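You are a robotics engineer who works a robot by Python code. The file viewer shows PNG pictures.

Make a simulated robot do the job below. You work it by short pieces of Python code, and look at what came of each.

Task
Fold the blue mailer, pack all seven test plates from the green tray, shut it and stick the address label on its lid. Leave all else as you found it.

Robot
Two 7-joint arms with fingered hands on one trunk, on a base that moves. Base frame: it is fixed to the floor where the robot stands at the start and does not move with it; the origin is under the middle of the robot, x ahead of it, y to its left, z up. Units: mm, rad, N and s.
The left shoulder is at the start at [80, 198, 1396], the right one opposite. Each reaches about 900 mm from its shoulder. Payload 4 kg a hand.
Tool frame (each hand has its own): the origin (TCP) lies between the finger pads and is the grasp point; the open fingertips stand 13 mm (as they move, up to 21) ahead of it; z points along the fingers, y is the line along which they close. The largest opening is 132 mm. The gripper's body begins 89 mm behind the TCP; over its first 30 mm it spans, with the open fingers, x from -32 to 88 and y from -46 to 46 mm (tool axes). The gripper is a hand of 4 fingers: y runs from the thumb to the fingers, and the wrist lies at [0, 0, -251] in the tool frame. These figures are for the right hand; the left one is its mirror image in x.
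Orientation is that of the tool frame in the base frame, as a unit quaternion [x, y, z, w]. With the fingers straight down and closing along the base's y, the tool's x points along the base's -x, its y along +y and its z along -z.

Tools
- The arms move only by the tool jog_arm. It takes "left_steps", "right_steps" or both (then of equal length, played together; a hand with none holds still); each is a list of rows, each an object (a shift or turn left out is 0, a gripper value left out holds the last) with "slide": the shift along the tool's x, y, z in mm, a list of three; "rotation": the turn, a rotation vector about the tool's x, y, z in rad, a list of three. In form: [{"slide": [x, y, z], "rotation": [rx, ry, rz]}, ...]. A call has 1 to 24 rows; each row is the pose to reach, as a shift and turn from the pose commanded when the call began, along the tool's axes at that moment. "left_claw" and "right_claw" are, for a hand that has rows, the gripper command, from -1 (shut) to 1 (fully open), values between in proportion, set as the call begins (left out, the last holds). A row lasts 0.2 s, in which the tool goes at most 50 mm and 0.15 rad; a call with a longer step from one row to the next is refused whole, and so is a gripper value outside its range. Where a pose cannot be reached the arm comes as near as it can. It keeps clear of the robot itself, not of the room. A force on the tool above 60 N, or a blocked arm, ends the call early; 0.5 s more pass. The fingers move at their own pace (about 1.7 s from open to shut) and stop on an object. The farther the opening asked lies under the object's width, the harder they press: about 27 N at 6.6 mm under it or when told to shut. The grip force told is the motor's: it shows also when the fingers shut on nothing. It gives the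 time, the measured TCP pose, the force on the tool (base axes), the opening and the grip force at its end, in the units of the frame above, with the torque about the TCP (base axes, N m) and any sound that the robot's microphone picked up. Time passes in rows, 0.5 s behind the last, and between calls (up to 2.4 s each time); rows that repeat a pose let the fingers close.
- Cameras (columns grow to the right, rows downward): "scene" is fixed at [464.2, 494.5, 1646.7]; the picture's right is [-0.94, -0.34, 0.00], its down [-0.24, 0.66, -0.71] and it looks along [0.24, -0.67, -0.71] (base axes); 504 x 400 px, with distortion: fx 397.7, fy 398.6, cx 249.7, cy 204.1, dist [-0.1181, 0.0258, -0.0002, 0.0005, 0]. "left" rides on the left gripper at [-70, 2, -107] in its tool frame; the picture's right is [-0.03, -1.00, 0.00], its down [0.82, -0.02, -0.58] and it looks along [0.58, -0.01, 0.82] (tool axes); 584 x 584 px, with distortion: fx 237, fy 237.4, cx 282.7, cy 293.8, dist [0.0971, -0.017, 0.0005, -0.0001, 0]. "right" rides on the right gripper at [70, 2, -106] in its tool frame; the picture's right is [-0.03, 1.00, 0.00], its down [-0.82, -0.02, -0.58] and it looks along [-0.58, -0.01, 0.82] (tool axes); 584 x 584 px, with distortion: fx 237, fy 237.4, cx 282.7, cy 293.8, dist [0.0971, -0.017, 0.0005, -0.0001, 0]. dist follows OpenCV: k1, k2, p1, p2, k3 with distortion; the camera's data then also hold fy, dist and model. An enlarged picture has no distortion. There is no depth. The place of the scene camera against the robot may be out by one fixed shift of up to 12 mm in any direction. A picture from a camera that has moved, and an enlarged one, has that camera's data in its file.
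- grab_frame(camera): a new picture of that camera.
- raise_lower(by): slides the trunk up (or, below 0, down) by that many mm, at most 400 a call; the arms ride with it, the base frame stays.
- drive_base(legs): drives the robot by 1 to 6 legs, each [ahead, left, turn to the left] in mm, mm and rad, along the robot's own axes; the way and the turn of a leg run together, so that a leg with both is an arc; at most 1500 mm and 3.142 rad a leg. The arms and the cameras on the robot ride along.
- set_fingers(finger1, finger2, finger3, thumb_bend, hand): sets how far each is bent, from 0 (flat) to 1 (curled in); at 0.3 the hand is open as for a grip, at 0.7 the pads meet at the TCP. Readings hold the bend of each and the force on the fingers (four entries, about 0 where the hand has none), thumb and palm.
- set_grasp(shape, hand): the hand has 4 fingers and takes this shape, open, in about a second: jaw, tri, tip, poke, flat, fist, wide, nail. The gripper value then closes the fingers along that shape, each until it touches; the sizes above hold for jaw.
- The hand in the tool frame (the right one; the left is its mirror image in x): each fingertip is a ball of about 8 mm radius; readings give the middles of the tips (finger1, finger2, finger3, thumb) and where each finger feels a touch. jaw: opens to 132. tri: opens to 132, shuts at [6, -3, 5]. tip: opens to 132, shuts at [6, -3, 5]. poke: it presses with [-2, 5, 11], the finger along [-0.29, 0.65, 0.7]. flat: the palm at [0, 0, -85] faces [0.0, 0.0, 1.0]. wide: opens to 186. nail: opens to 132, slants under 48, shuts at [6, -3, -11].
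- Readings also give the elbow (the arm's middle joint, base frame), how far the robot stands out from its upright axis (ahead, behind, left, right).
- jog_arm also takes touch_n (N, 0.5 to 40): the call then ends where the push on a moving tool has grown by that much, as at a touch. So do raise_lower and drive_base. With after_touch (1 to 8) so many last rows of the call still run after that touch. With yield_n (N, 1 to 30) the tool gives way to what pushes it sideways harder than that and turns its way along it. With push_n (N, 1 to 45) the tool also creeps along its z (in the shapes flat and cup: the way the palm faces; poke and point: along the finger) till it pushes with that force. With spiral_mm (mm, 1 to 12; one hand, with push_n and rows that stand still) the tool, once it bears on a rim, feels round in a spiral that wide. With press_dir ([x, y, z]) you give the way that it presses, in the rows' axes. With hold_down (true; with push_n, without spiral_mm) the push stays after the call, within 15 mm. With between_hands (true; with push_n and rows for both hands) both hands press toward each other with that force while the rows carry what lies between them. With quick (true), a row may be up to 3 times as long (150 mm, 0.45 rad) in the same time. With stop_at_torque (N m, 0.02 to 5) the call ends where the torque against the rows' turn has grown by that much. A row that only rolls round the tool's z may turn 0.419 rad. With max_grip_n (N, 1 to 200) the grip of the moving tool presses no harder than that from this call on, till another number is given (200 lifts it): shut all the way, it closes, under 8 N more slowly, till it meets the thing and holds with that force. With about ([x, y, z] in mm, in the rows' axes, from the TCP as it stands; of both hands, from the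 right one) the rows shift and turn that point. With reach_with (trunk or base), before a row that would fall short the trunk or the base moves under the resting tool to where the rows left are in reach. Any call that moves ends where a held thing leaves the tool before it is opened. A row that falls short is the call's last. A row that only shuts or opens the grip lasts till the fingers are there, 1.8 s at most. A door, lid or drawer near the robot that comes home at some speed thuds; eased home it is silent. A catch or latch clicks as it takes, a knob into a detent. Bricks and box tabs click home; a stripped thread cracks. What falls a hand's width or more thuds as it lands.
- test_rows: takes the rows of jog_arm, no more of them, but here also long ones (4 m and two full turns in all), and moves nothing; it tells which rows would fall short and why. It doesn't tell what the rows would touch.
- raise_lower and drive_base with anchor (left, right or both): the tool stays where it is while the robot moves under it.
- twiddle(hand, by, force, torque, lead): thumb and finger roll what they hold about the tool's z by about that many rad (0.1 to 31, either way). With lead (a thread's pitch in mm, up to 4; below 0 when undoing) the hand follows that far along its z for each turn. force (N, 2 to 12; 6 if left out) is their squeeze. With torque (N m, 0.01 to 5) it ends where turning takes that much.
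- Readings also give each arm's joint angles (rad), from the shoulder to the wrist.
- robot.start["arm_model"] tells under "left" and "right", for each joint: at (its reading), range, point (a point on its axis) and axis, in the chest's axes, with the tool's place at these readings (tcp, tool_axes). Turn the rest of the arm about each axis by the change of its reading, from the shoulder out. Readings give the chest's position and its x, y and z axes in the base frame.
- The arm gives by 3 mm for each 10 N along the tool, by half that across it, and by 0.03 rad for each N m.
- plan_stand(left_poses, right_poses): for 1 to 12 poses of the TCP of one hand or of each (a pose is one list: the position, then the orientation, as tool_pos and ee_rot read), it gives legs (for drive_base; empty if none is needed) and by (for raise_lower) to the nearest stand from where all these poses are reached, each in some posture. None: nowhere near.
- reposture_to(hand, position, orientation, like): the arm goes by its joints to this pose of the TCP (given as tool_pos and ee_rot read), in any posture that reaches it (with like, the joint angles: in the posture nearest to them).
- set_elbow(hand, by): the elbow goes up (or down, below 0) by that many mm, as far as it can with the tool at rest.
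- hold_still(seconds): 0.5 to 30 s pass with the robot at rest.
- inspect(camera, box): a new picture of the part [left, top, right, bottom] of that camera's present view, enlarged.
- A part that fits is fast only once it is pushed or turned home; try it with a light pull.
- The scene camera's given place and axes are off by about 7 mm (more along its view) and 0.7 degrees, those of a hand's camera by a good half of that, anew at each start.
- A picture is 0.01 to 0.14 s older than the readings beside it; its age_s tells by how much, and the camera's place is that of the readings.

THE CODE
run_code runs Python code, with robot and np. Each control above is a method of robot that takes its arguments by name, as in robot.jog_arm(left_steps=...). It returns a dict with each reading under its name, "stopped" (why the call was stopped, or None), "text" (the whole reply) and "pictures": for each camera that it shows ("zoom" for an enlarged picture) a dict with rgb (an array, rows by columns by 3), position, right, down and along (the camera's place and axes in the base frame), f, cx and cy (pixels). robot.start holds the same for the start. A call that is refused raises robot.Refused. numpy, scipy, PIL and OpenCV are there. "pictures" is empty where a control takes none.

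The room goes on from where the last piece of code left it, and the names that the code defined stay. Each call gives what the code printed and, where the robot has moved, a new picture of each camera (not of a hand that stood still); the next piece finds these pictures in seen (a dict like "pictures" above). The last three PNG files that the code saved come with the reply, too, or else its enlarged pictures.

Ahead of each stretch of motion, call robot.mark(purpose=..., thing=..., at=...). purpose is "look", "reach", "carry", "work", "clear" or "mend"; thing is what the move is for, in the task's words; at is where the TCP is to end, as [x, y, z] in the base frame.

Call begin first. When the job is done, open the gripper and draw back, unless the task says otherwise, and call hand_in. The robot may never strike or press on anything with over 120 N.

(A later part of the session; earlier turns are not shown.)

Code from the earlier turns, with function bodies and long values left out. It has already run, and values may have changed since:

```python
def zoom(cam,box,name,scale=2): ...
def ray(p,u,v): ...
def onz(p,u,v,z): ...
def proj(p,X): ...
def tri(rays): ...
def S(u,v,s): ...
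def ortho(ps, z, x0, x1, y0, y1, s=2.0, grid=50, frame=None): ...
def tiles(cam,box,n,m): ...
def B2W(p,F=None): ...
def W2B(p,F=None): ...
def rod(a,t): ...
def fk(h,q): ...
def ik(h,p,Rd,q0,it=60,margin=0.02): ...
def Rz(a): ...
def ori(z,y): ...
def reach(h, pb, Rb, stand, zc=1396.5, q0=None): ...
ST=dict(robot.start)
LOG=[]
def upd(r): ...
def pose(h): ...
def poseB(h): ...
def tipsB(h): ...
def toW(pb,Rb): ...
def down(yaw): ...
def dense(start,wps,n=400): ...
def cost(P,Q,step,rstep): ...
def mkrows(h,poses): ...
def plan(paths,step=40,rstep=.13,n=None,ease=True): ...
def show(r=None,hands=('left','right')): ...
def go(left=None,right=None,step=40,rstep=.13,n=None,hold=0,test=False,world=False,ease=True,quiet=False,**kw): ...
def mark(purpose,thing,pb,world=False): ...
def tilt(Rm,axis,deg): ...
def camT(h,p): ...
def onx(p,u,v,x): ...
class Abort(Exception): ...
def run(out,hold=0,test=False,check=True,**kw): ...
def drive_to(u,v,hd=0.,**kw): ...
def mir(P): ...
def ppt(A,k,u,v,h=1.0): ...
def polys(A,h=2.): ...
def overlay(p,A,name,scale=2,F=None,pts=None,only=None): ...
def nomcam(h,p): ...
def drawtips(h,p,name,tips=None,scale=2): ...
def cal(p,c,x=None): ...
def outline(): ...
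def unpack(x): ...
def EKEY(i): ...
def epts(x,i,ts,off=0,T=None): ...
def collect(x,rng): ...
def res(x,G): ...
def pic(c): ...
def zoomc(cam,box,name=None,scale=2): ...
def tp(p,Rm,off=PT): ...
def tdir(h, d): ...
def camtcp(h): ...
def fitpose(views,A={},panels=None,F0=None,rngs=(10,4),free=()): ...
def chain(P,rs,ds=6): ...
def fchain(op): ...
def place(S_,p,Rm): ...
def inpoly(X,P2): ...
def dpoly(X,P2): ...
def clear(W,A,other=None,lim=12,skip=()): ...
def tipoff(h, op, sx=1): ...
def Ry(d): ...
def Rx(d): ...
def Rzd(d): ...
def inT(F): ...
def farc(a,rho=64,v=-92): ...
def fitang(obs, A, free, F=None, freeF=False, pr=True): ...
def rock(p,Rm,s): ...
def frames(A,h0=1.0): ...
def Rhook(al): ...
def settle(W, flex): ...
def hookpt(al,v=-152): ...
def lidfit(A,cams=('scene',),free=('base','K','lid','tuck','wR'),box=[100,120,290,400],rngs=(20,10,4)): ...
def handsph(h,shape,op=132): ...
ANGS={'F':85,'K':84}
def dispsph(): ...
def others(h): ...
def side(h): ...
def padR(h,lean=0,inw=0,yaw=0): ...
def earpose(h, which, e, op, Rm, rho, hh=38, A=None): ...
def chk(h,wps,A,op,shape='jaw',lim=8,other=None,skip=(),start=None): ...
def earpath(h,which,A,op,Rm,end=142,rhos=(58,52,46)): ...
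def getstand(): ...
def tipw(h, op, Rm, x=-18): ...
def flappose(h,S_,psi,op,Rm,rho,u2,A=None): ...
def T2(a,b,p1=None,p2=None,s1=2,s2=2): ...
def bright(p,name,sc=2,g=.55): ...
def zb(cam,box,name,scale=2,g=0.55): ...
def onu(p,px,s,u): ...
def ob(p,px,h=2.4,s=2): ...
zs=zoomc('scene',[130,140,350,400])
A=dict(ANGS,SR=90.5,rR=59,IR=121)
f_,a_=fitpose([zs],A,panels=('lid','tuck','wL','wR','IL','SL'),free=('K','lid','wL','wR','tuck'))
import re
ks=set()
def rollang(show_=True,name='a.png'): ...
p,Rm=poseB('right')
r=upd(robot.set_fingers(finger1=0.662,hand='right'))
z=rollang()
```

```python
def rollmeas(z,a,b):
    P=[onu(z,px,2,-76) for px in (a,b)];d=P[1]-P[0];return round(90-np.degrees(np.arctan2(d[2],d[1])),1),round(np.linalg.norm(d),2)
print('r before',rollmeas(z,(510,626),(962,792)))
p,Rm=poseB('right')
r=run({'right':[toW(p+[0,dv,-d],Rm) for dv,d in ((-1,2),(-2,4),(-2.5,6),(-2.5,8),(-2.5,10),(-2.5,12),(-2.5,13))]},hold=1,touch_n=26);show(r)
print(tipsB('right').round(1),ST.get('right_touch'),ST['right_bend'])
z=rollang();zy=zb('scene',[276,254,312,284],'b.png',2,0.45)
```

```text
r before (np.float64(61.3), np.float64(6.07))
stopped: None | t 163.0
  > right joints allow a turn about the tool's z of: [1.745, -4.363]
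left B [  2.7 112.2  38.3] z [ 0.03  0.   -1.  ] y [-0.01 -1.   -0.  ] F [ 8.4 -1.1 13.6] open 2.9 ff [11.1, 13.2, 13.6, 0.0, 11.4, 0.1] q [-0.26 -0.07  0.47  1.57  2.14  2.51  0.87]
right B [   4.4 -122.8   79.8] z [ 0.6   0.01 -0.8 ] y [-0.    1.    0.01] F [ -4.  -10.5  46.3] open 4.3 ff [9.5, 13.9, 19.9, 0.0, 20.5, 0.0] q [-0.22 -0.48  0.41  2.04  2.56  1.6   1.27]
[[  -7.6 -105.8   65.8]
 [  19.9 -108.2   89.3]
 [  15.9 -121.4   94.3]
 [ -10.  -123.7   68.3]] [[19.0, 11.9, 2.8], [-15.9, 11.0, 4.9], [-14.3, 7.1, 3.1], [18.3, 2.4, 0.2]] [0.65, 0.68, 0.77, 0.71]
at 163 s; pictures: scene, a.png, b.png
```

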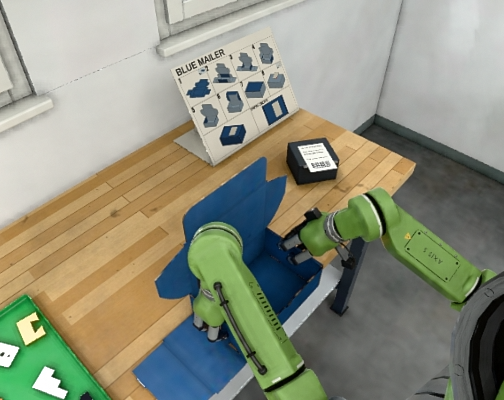

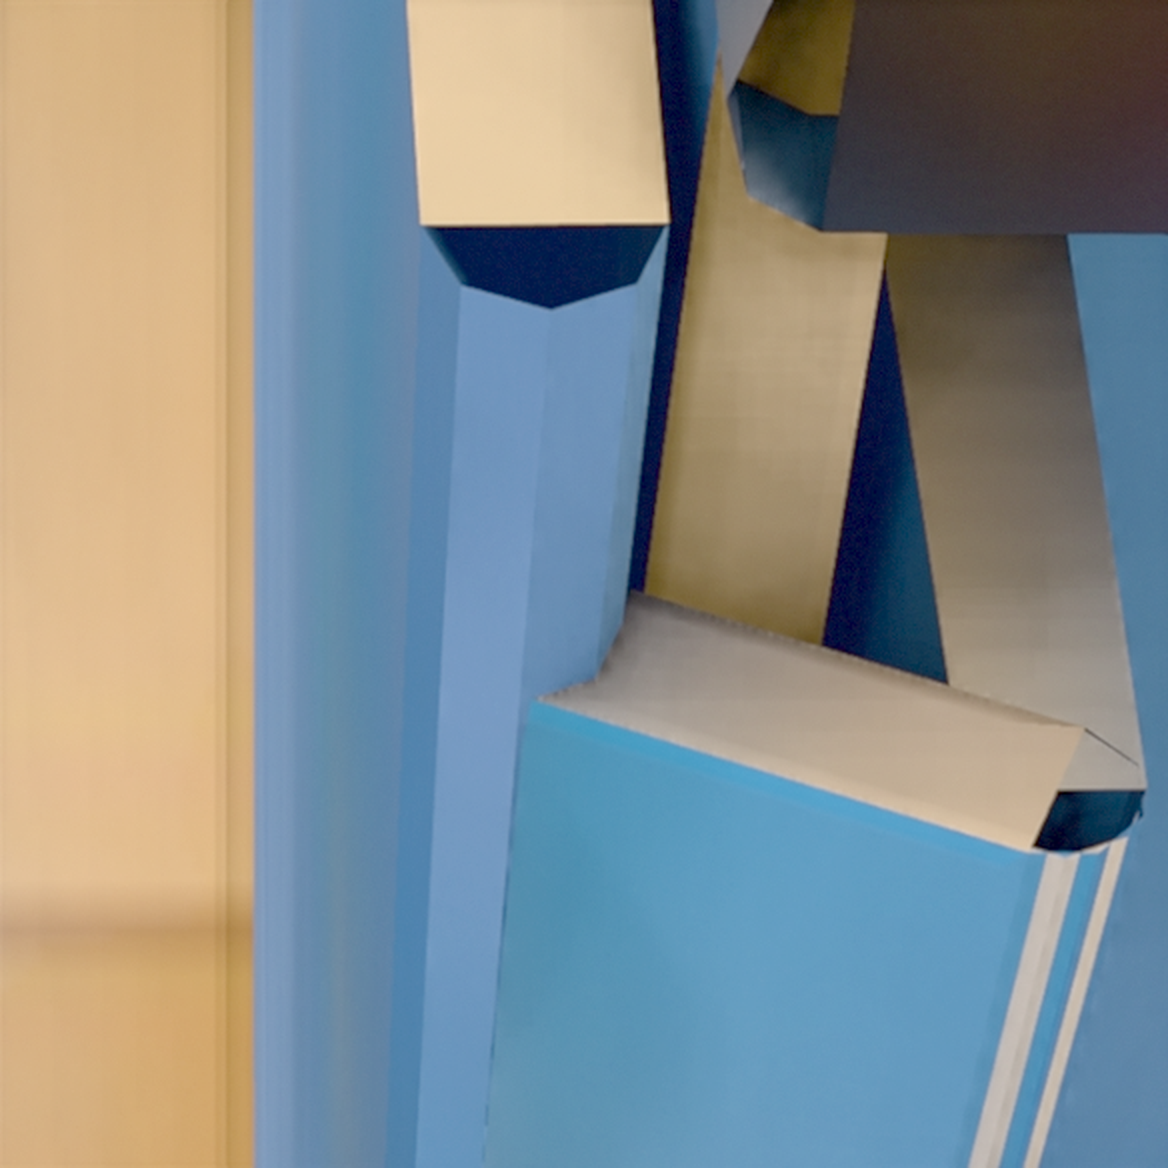

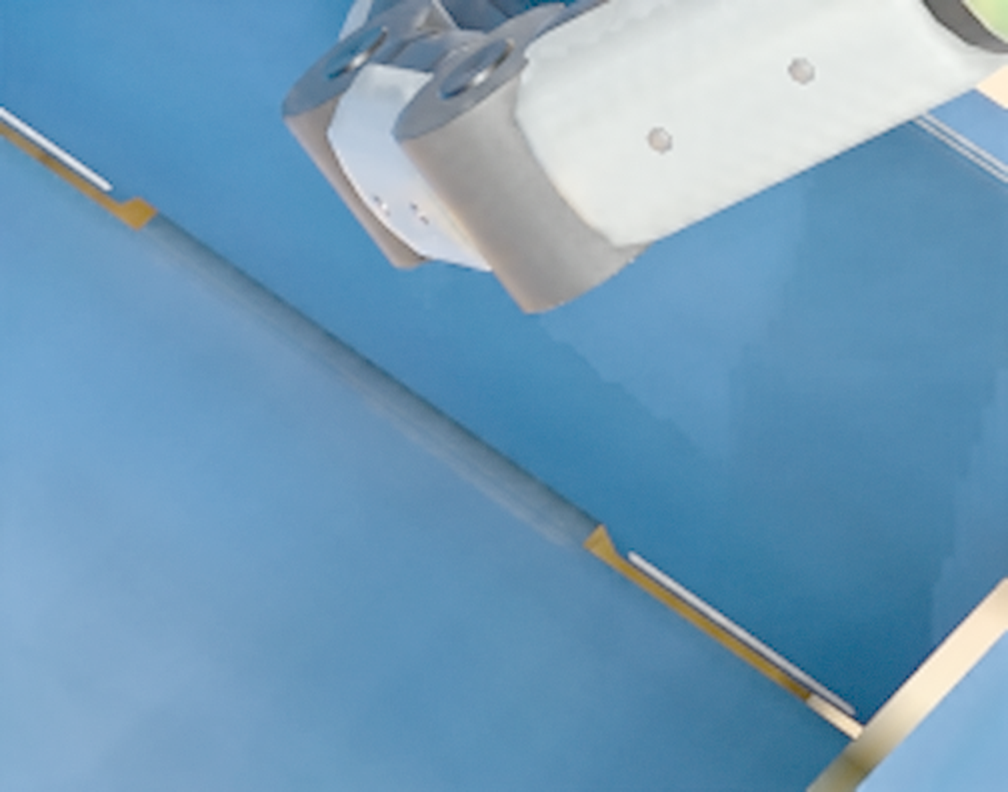

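```python
print('r before',rollmeas(z,(540,700),(1035,850)))
r=upd(robot.set_fingers(thumb_bend=0.675,hand='right'));show(r)
print(tipsB('right').round(1),ST.get('right_touch'),ST['right_bend'])
z=rollang();zy=zb('scene',[276,254,312,284],'b.png',2,0.45)
```

```text
r before (np.float64(65.7), np.float64(5.93))
stopped: None | t 164.0
left B [  2.7 112.8  38.2] z [ 0.03 -0.   -1.  ] y [-0.01 -1.    0.  ] F [ 5.2 -2.  14.5] open 2.9 ff [11.2, 13.2, 13.5, 0.0, 11.3, 0.0] q [-0.26 -0.08  0.47  1.57  2.14  2.51  0.87]
right B [   4.4 -120.2   78.1] z [ 0.61  0.01 -0.8 ] y [0.01 1.   0.01] F [-1.8 -6.4 40. ] open 9.9 ff [6.7, 7.1, 35.5, 0.0, 0.0, 0.0] q [-0.23 -0.48  0.4   2.04  2.56  1.59  1.29]
[[  -7.6 -105.7   65.3]
 [  19.  -108.1   89.1]
 [  15.  -120.9   93.3]
 [  -8.5 -130.5   65.8]] [[18.3, 9.0, 3.4], [-15.9, 8.9, 2.3], [-13.7, 4.3, 0.9], None] [0.67, 0.69, 0.76, 0.66]
at 164 s; pictures: scene, right, a.png, b.png
```

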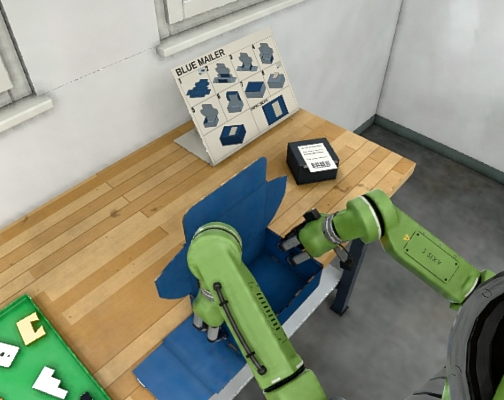

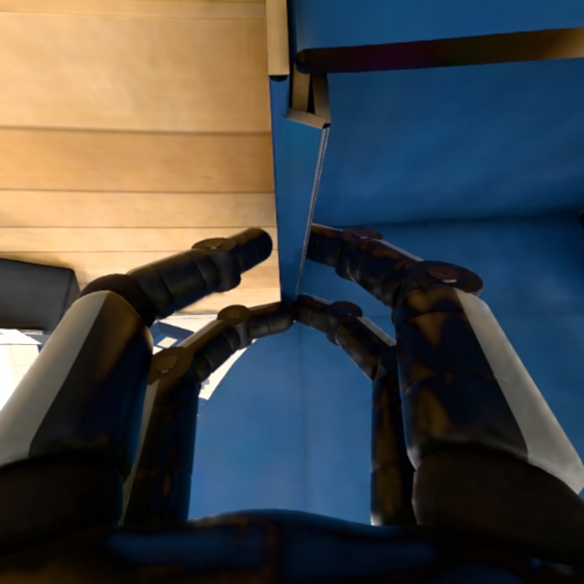

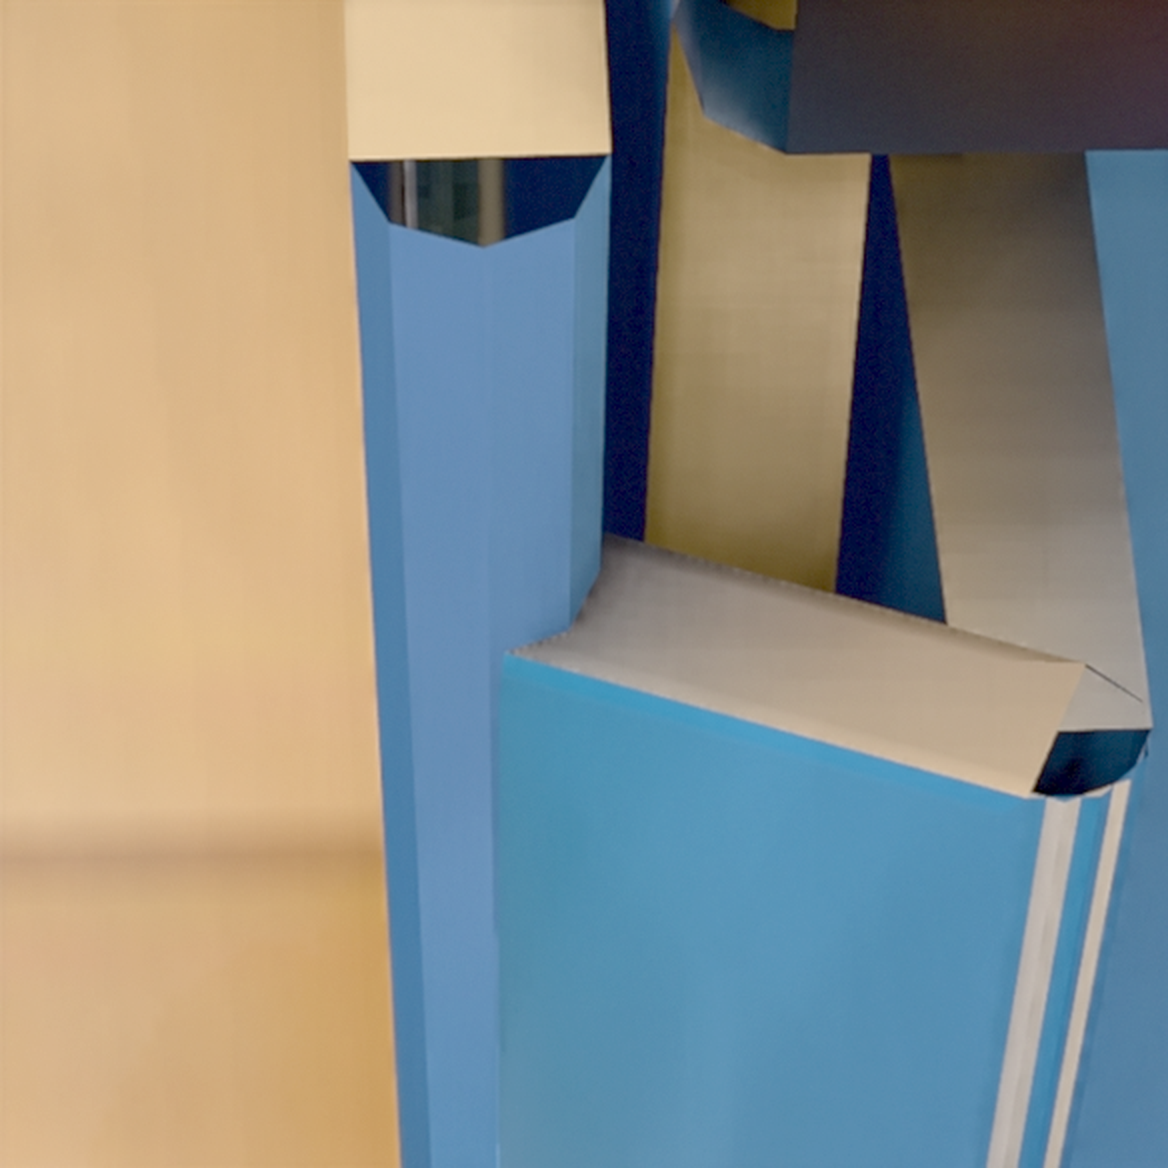

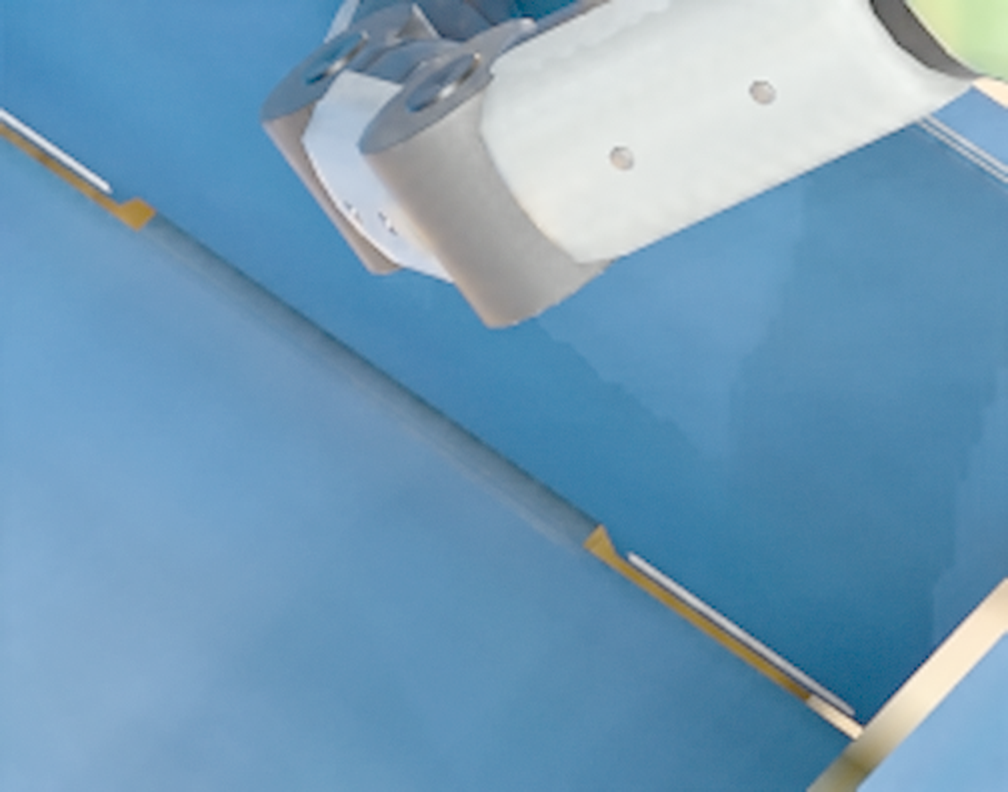

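```python
print('r before',rollmeas(z,(505,655),(1032,797)))
p,Rm=poseB('right')
mark('mend','right inner flap: set the fingers over the crease',(3,-113.5,86))
r=run({'right':[toW(p+[0,dv,d],Rm) for dv,d in ((0,12),(1,24),(4,30),(5.5,30))]});show(r,('right',))
r=upd(robot.set_fingers(finger1=0.70,finger2=0.745,finger3=0.745,thumb_bend=0.655,hand='right'));show(r,('right',))
print(tipsB('right').round(1),ST.get('right_touch'),ST['right_bend'],ST['right_fingertips'])
z=rollang();zy=zb('scene',[276,254,312,284],'b.png',2,0.45);zb('right',[230,200,350,350],'c.png',1.6);
```

```text
r before (np.float64(67.2), np.float64(6.11))
stopped: None | t 165.2
  > right joints allow a turn about the tool's z of: [1.745, -4.363]
right B [   2.6 -115.8   84.4] z [ 0.57 -0.   -0.82] y [ 0.  1. -0.] F [-1.7 -2.8  0.1] open 6.2 ff [3.5, 0.1, 0.0, 0.0, 6.6, 0.1] q [-0.26 -0.47  0.45  2.03  2.49  1.71  1.25]
stopped: None | t 166.4
right B [   3.1 -110.7   85.8] z [ 0.57  0.   -0.82] y [0. 1. 0.] F [-1.1  3.3  1.9] open 9.5 ff [1.4, 0.0, 0.0, 0.0, 0.0, 0.1] q [-0.26 -0.46  0.45  2.03  2.49  1.71  1.25]
[[  -8.8 -102.7   70.5]
 [  19.5 -101.8   93.6]
 [  18.9 -113.    95.1]
 [  -9.7 -126.9   70.2]] [[18.5, 2.5, 6.1], None, None, None] [0.7, 0.7, 0.73, 0.65] [[18.5, 8.0, 5.8], [-17.9, 9.0, 2.9], [-18.3, -2.2, 1.3], [19.4, -16.2, 5.5]]
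at 166 s; pictures: scene, right, a.png, b.png, c.png
```

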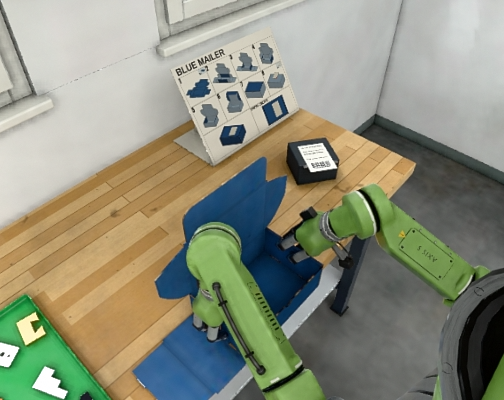

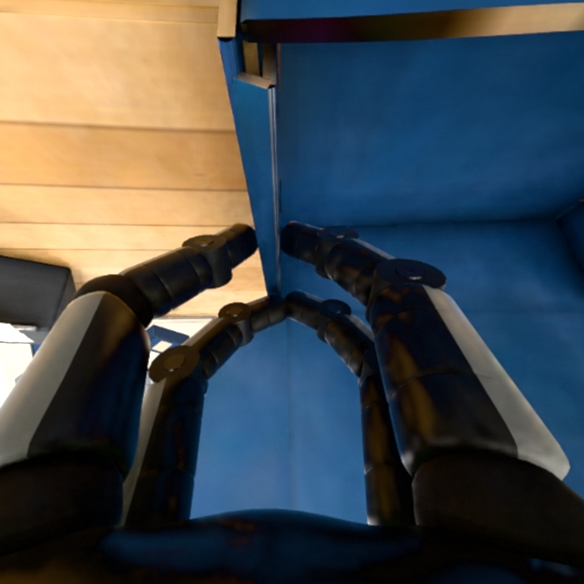

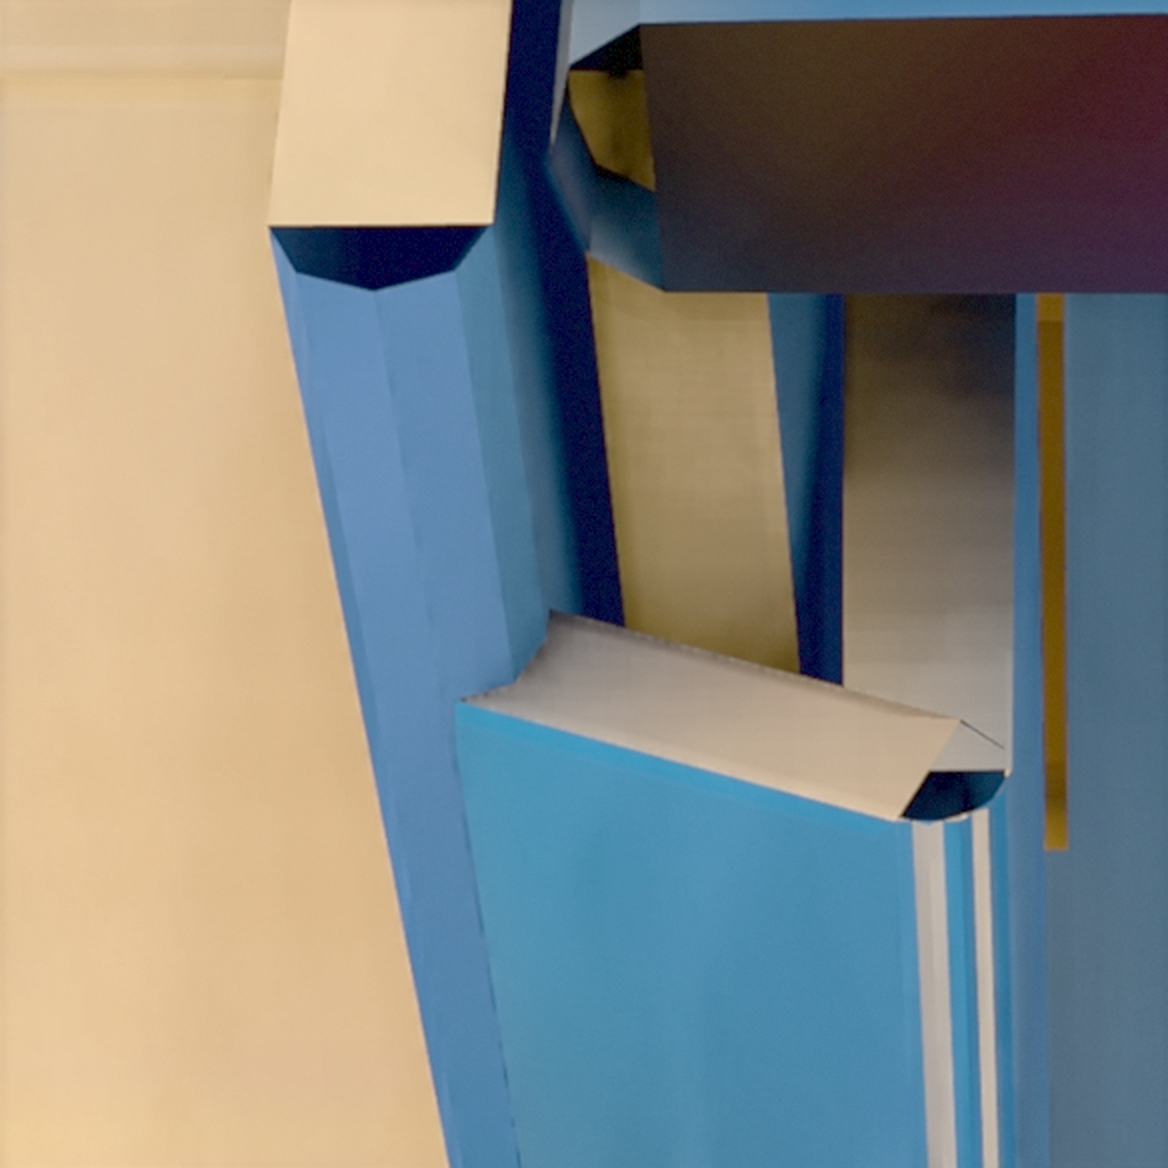

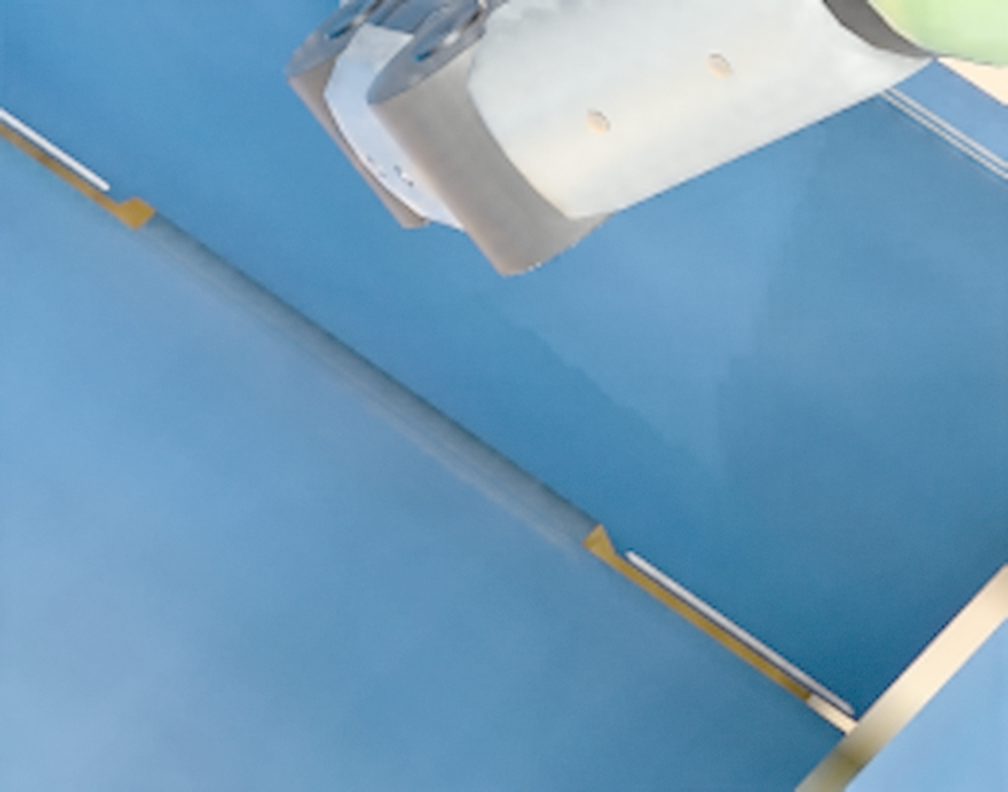

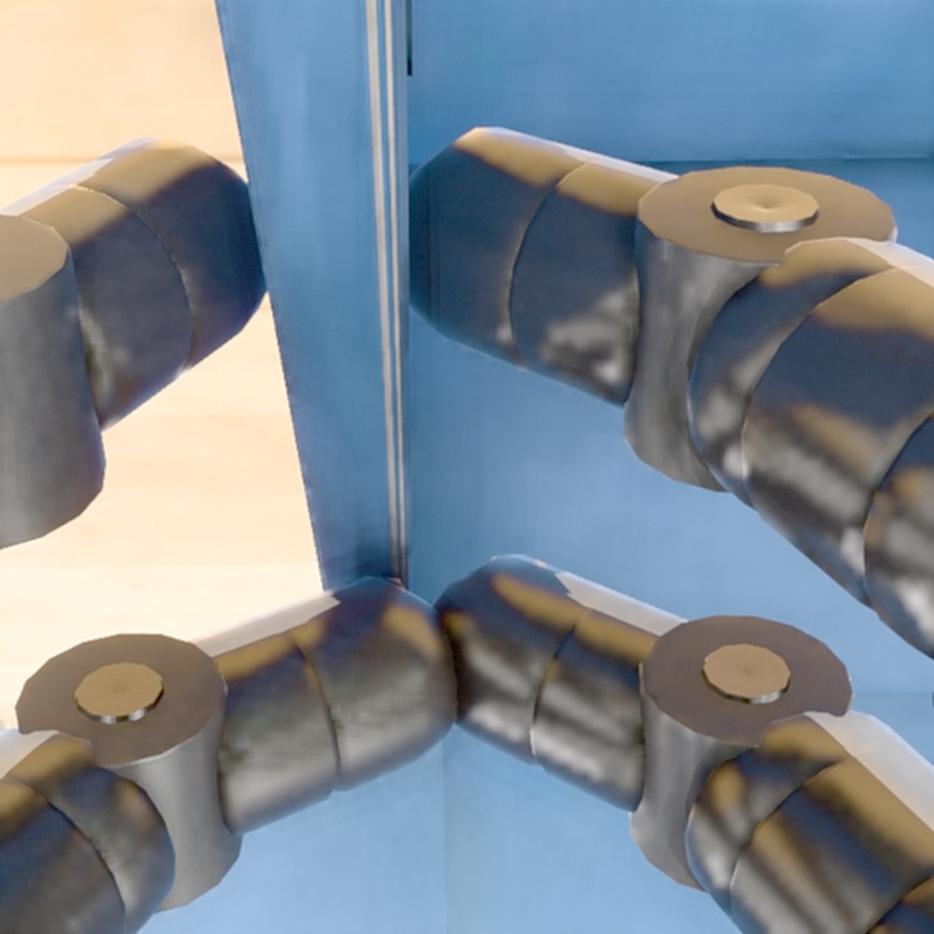

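```python
print('r before',rollmeas(z,(458,702),(900,820)))
p,Rm=poseB('right')
mark('work','right inner flap: tabs into the slots',p+[0,0,-7])
r=run({'right':[toW(p+[0,0,-d],Rm) for d in (4,8,12,16,20,23,26,28)]},touch_n=40);show(r)
print(tipsB('right').round(1),ST.get('right_touch'),ST['right_bend'])
z=rollang();zy=zb('scene',[276,254,312,284],'b.png',2,0.45);zb('right',[230,200,350,350],'c.png',1.6);
```

```text
r before (np.float64(66.2), np.float64(5.83))
stopped: None | t 168.4
  > right joints allow a turn about the tool's z of: [1.745, -4.363]
left B [  3.  112.1  38.9] z [ 0.03 -0.   -1.  ] y [-0.01 -1.    0.  ] F [ 4.5 -1.5 15.8] open 2.9 ff [11.2, 13.5, 14.0, 0.0, 11.5, 0.1] q [-0.26 -0.08  0.47  1.57  2.14  2.51  0.87]
right B [   8.8 -114.    77.9] z [ 0.61 -0.   -0.8 ] y [0.01 1.   0.  ] F [ 1.  -7.5 39. ] open 11.8 ff [2.7, 0.1, 40.4, 0.0, 0.1, 0.0] q [-0.26 -0.46  0.41  2.03  2.53  1.6   1.31]
[[  -2.4 -103.3   63.1]
 [  25.8 -104.1   85.6]
 [  18.9 -113.5   93.7]
 [  -3.4 -130.1   61.7]] [[17.8, 3.8, 5.2], None, [-14.6, 2.3, 0.3], None] [0.68, 0.69, 0.76, 0.65]
at 168 s; pictures: scene, right, a.png, b.png, c.png
```

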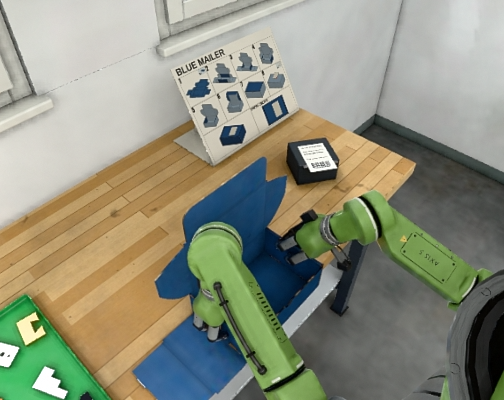

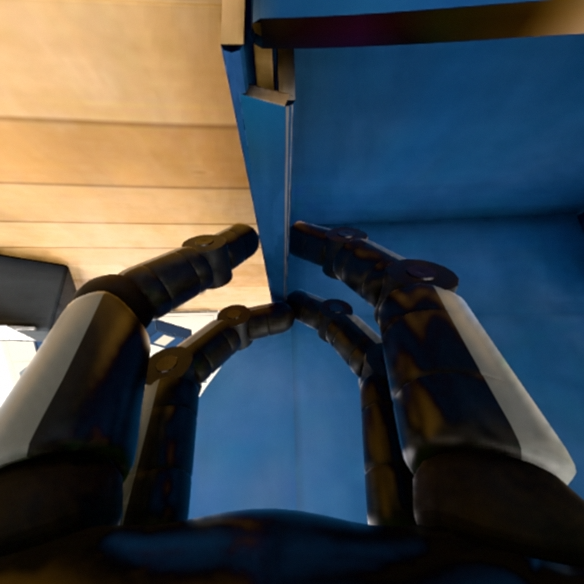

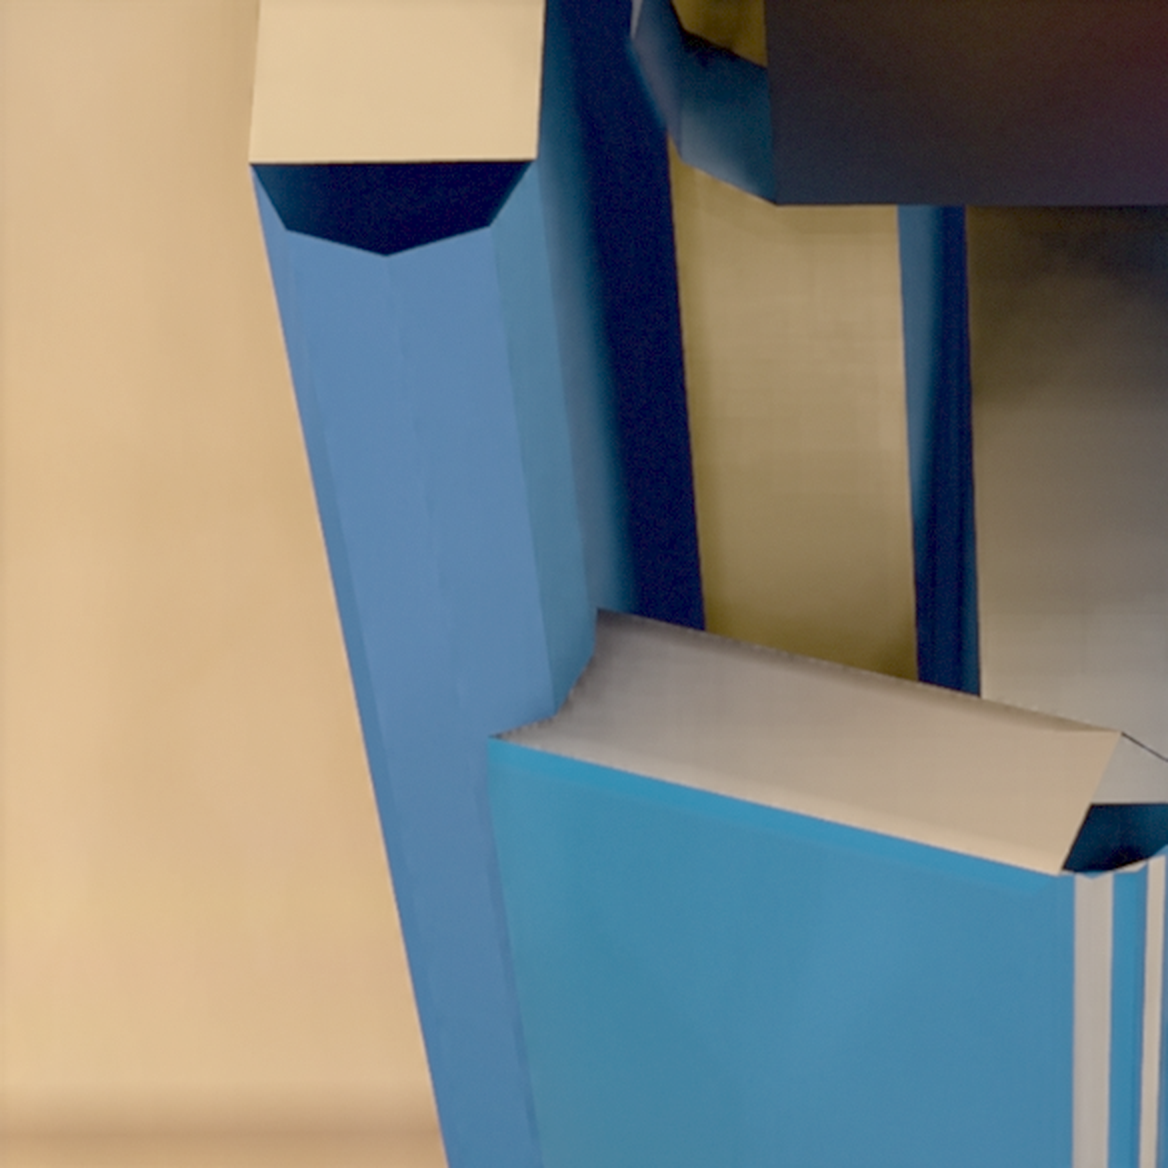

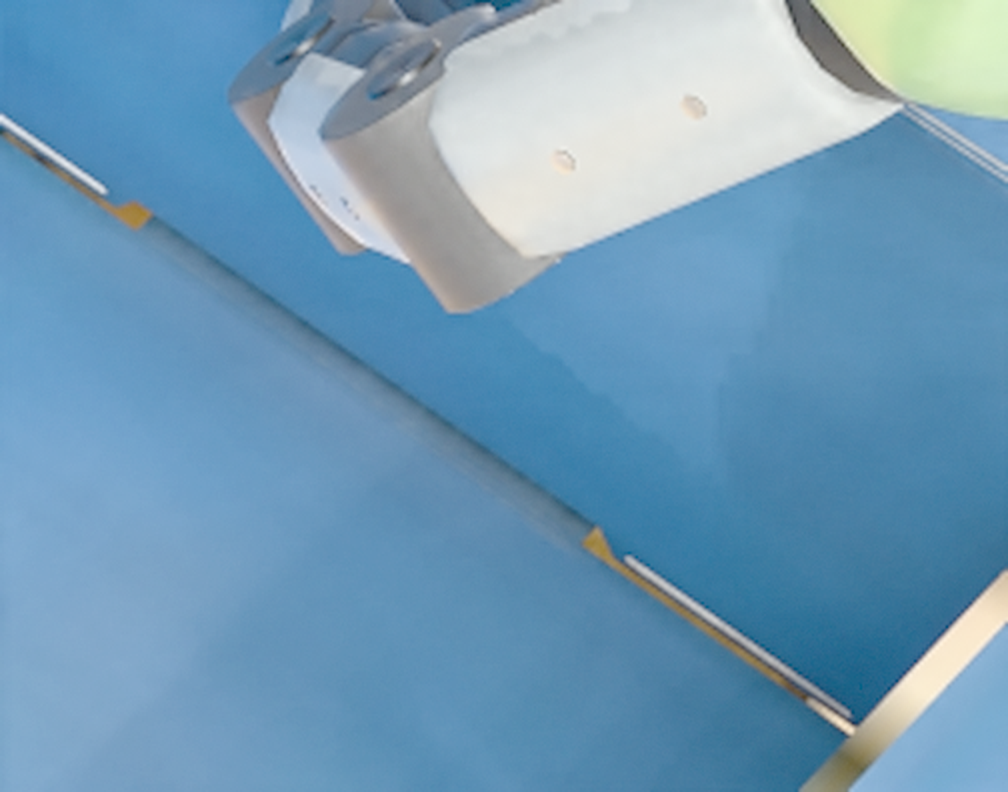

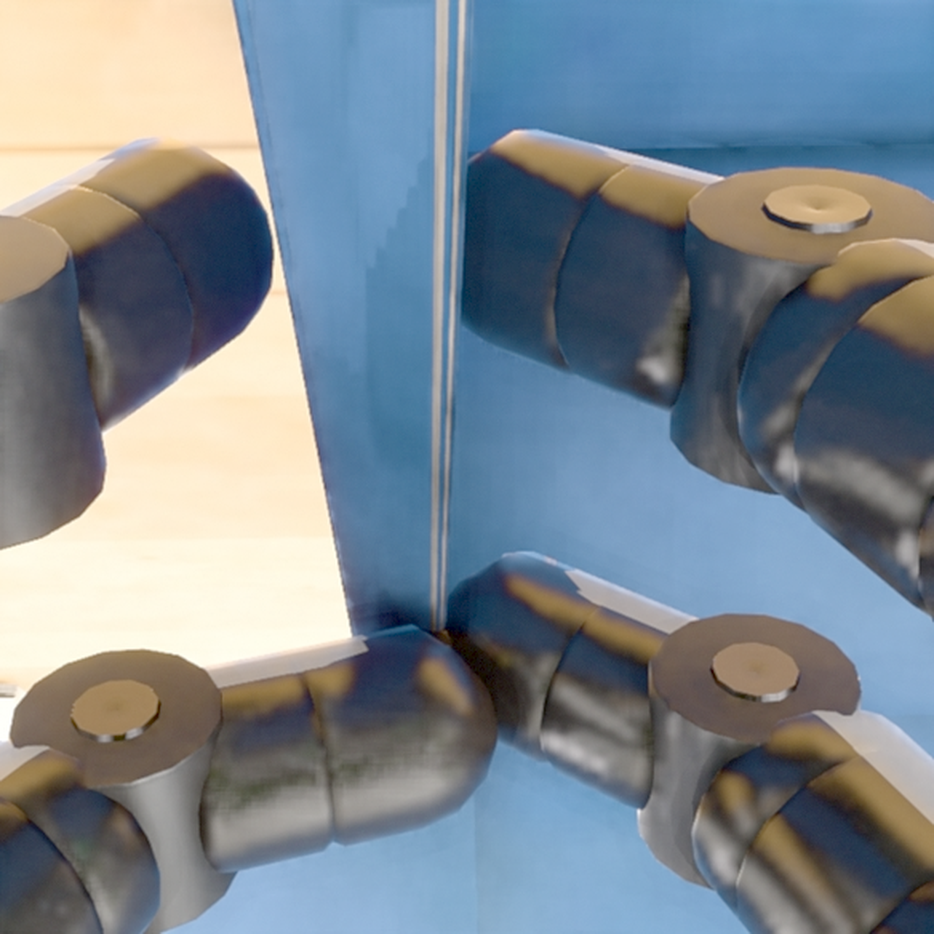

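```python
print('r',rollmeas(z,(492,738),(1062,872)))
zz=zb('scene',[276,254,286,263],'a.png',2,0.45)
q=pic('right');uv=proj(q,B2W(np.array([[-40,-112,2.]])))[0];print(uv)
zb('right',[uv[0]-25,uv[1]-45,uv[0]+25,uv[1]+45],'b.png',2,0.45);
```

```text
r (np.float64(70.0), np.float64(5.83))
[276.8179594   21.77374096]
Traceback (most recent call last):
  File "code110", line 4, in <module>
    zb('right',[uv[0]-25,uv[1]-45,uv[0]+25,uv[1]+45],'b.png',2,0.45);
    ~~^^^^^^^^^^^^^^^^^^^^^^^^^^^^^^^^^^^^^^^^^^^^^^^^^^^^^^^^^^^^^^
  File "code73", line 2, in zb
    p=zoomc(cam,box); a=(255*(p['rgb']/255.)**g).astype(np.uint8)
  File "code20", line 7, in zoomc
    p=cal(robot.inspect(camera=cam,box=[int(v) for v in box])['pictures']['zoom'],cam)
          ~~~~~~~~~~~~~^^^^^^^^^^^^^^^^^^^^^^^^^^^^^^^^^^^^^^
Refused: -23 is not a number from 0 to 584
at 168 s; pictures: a.png
```

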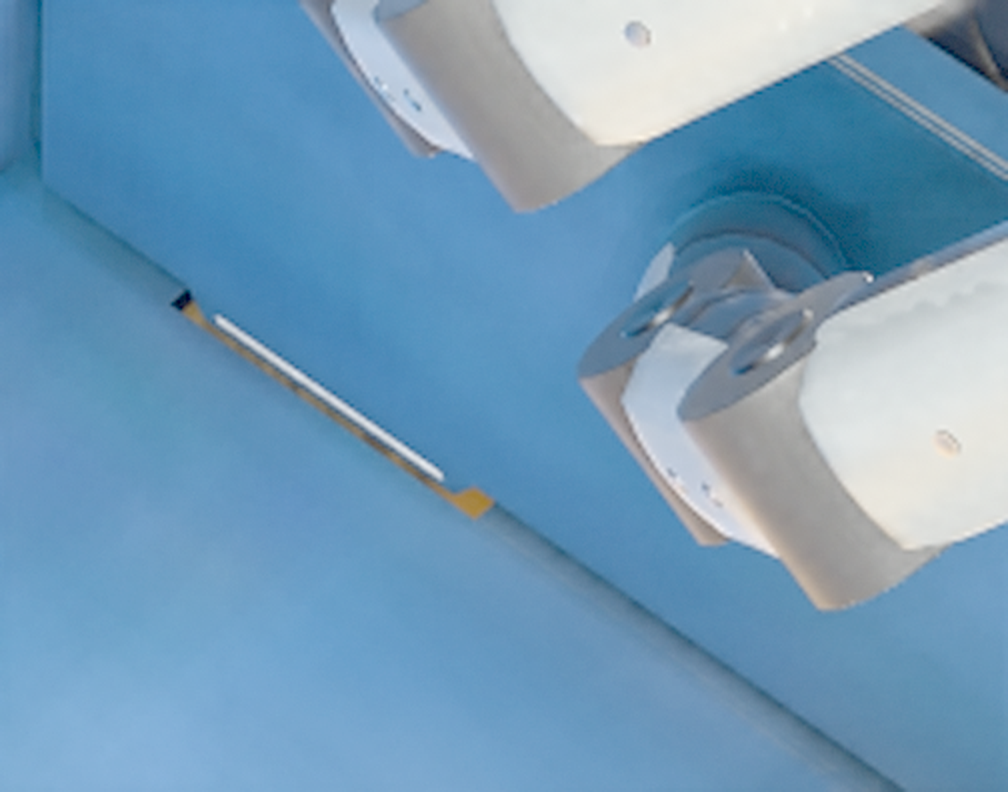

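```python
p,Rm=poseB('right')
r=run({'right':[toW(p+[0,0,-d],Rm) for d in (2,4,6,7.5,9,10)]},hold=2,touch_n=15);show(r)
print(tipsB('right').round(1),ST.get('right_touch'),ST['right_bend'])
def rollang(name='a.png',w=60):
    q=pic('right');uv=proj(q,B2W(np.array([[-76,-113,85.]])))[0]
    bx=np.clip([uv[0]-w,uv[1]-w,uv[0]+w,uv[1]+w],0,584)
    return zb('right',bx,name,2,0.55)
z=rollang();zz=zb('scene',[276,254,286,263],'b.png',2,0.45);zb('right',[230,200,350,350],'c.png',1.6);
```

```text
stopped: None | t 170.2
  > right joints allow a turn about the tool's z of: [1.571, -4.363]
left B [  3.2 113.9  37.4] z [ 0.03 -0.   -1.  ] y [-0.01 -1.    0.  ] F [ 5.1 -1.8 14.9] open 2.9 ff [11.0, 13.4, 13.7, 0.0, 11.3, 0.0] q [-0.26 -0.08  0.47  1.57  2.14  2.51  0.87]
right B [   9.7 -113.1   75.4] z [ 0.61  0.   -0.79] y [0.01 1.   0.01] F [ 3.7 -3.9 49.8] open 9.6 ff [6.9, 6.2, 44.0, 0.0, 0.0, 0.1] q [-0.26 -0.46  0.4   2.02  2.54  1.57  1.32]
[[  -1.3 -104.6   59.4]
 [  25.9 -105.1   84.7]
 [  18.2 -114.9   93.3]
 [  -2.3 -129.1   59. ]] [[17.7, 3.4, 5.9], [-16.6, 3.2, 3.0], [-13.9, 0.6, -2.5], None] [0.7, 0.71, 0.77, 0.65]
at 170 s; pictures: scene, a.png, b.png, c.png
```

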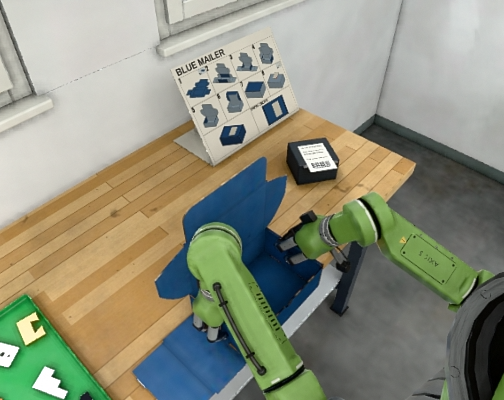

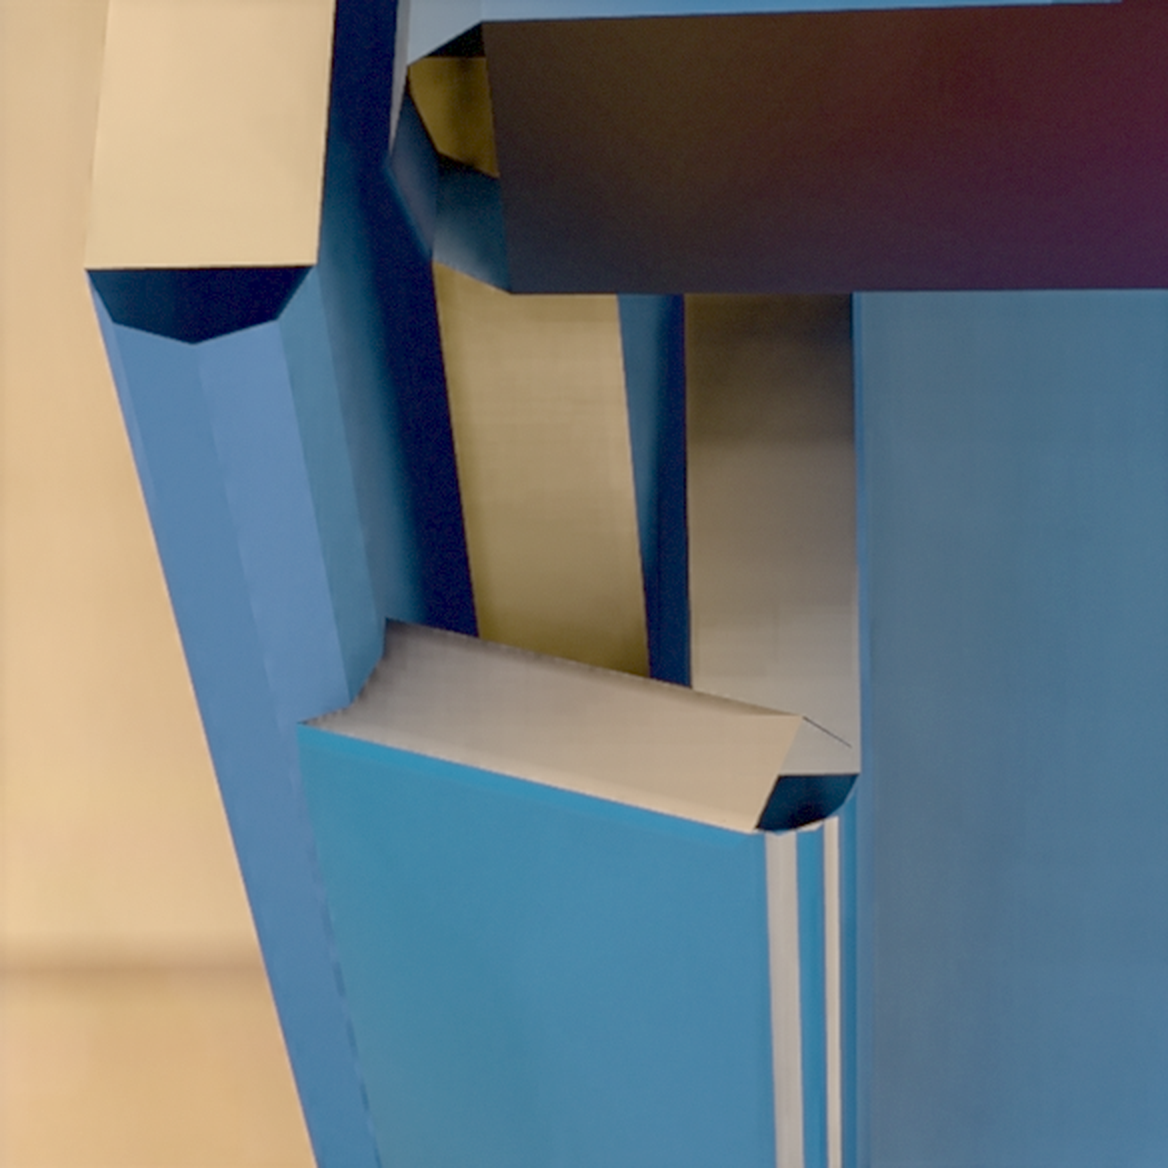

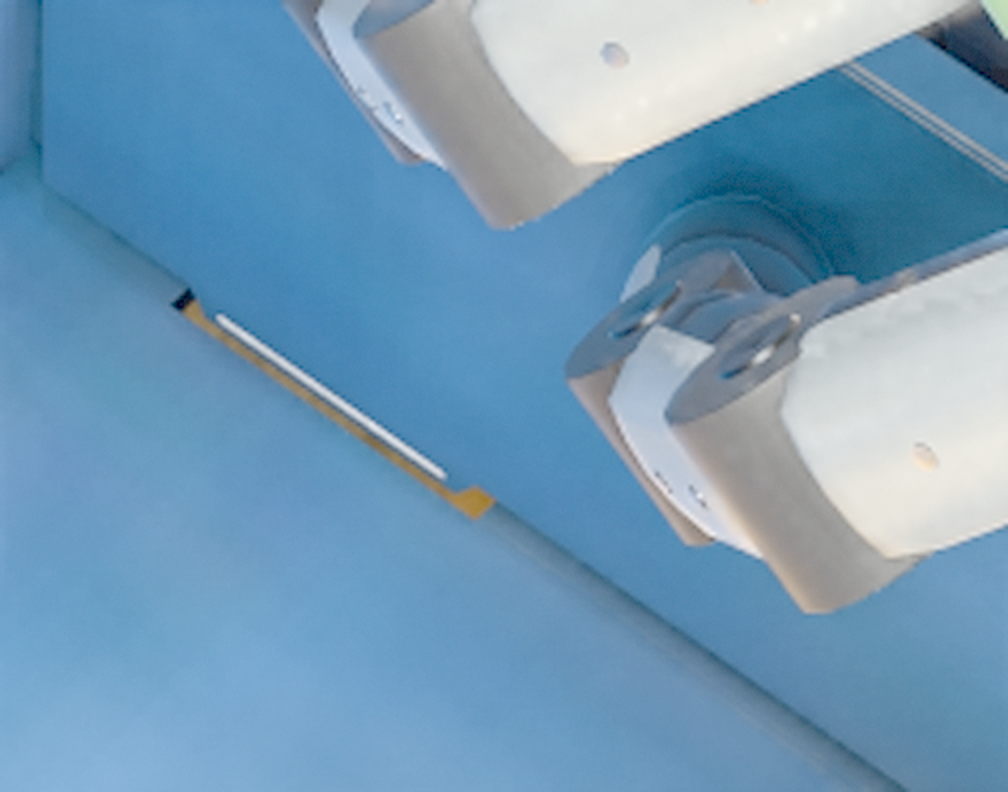

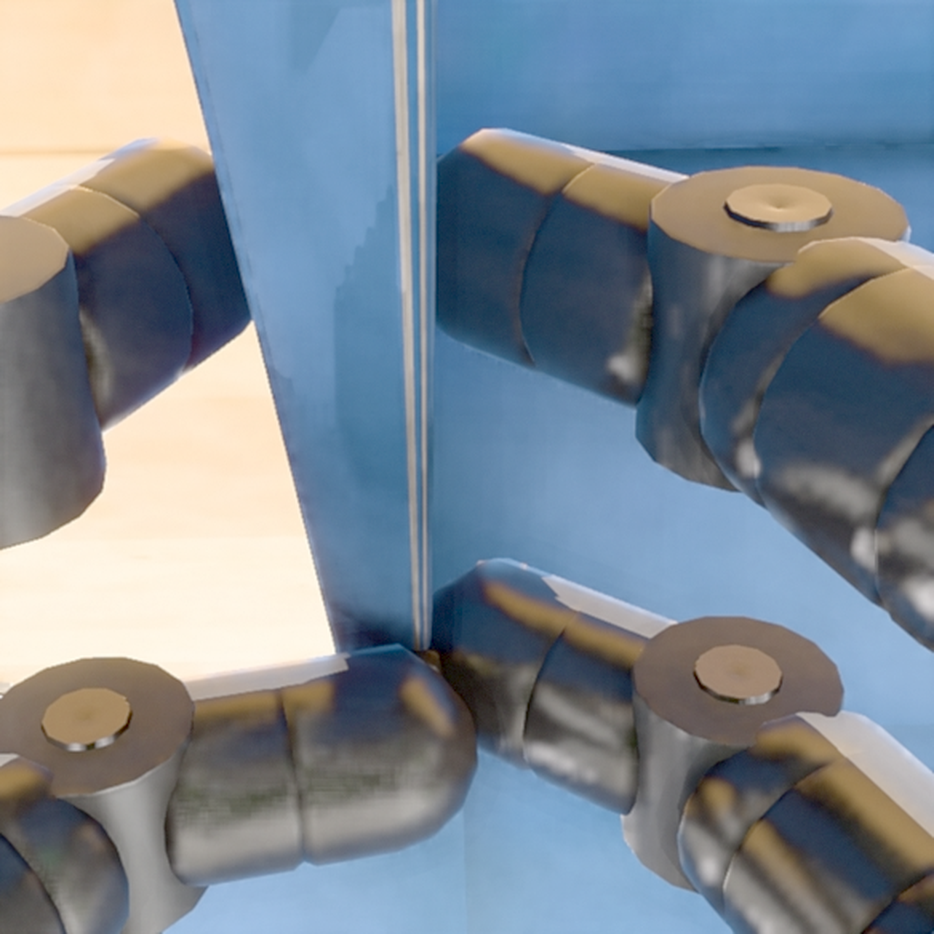

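```python
print('r',rollmeas(z,(300,724),(757,830)))
zk=zb('scene',[182,270,204,302],'a.png',2,0.5)
zl=zb('left',[250,420,310,470],'b.png',1.8,0.5)
zm=zb('scene',[272,222,284,234],'c.png',2,0.45)
```

```text
r (np.float64(70.3), np.float64(5.82))
at 170 s; pictures: a.png, b.png, c.png
```

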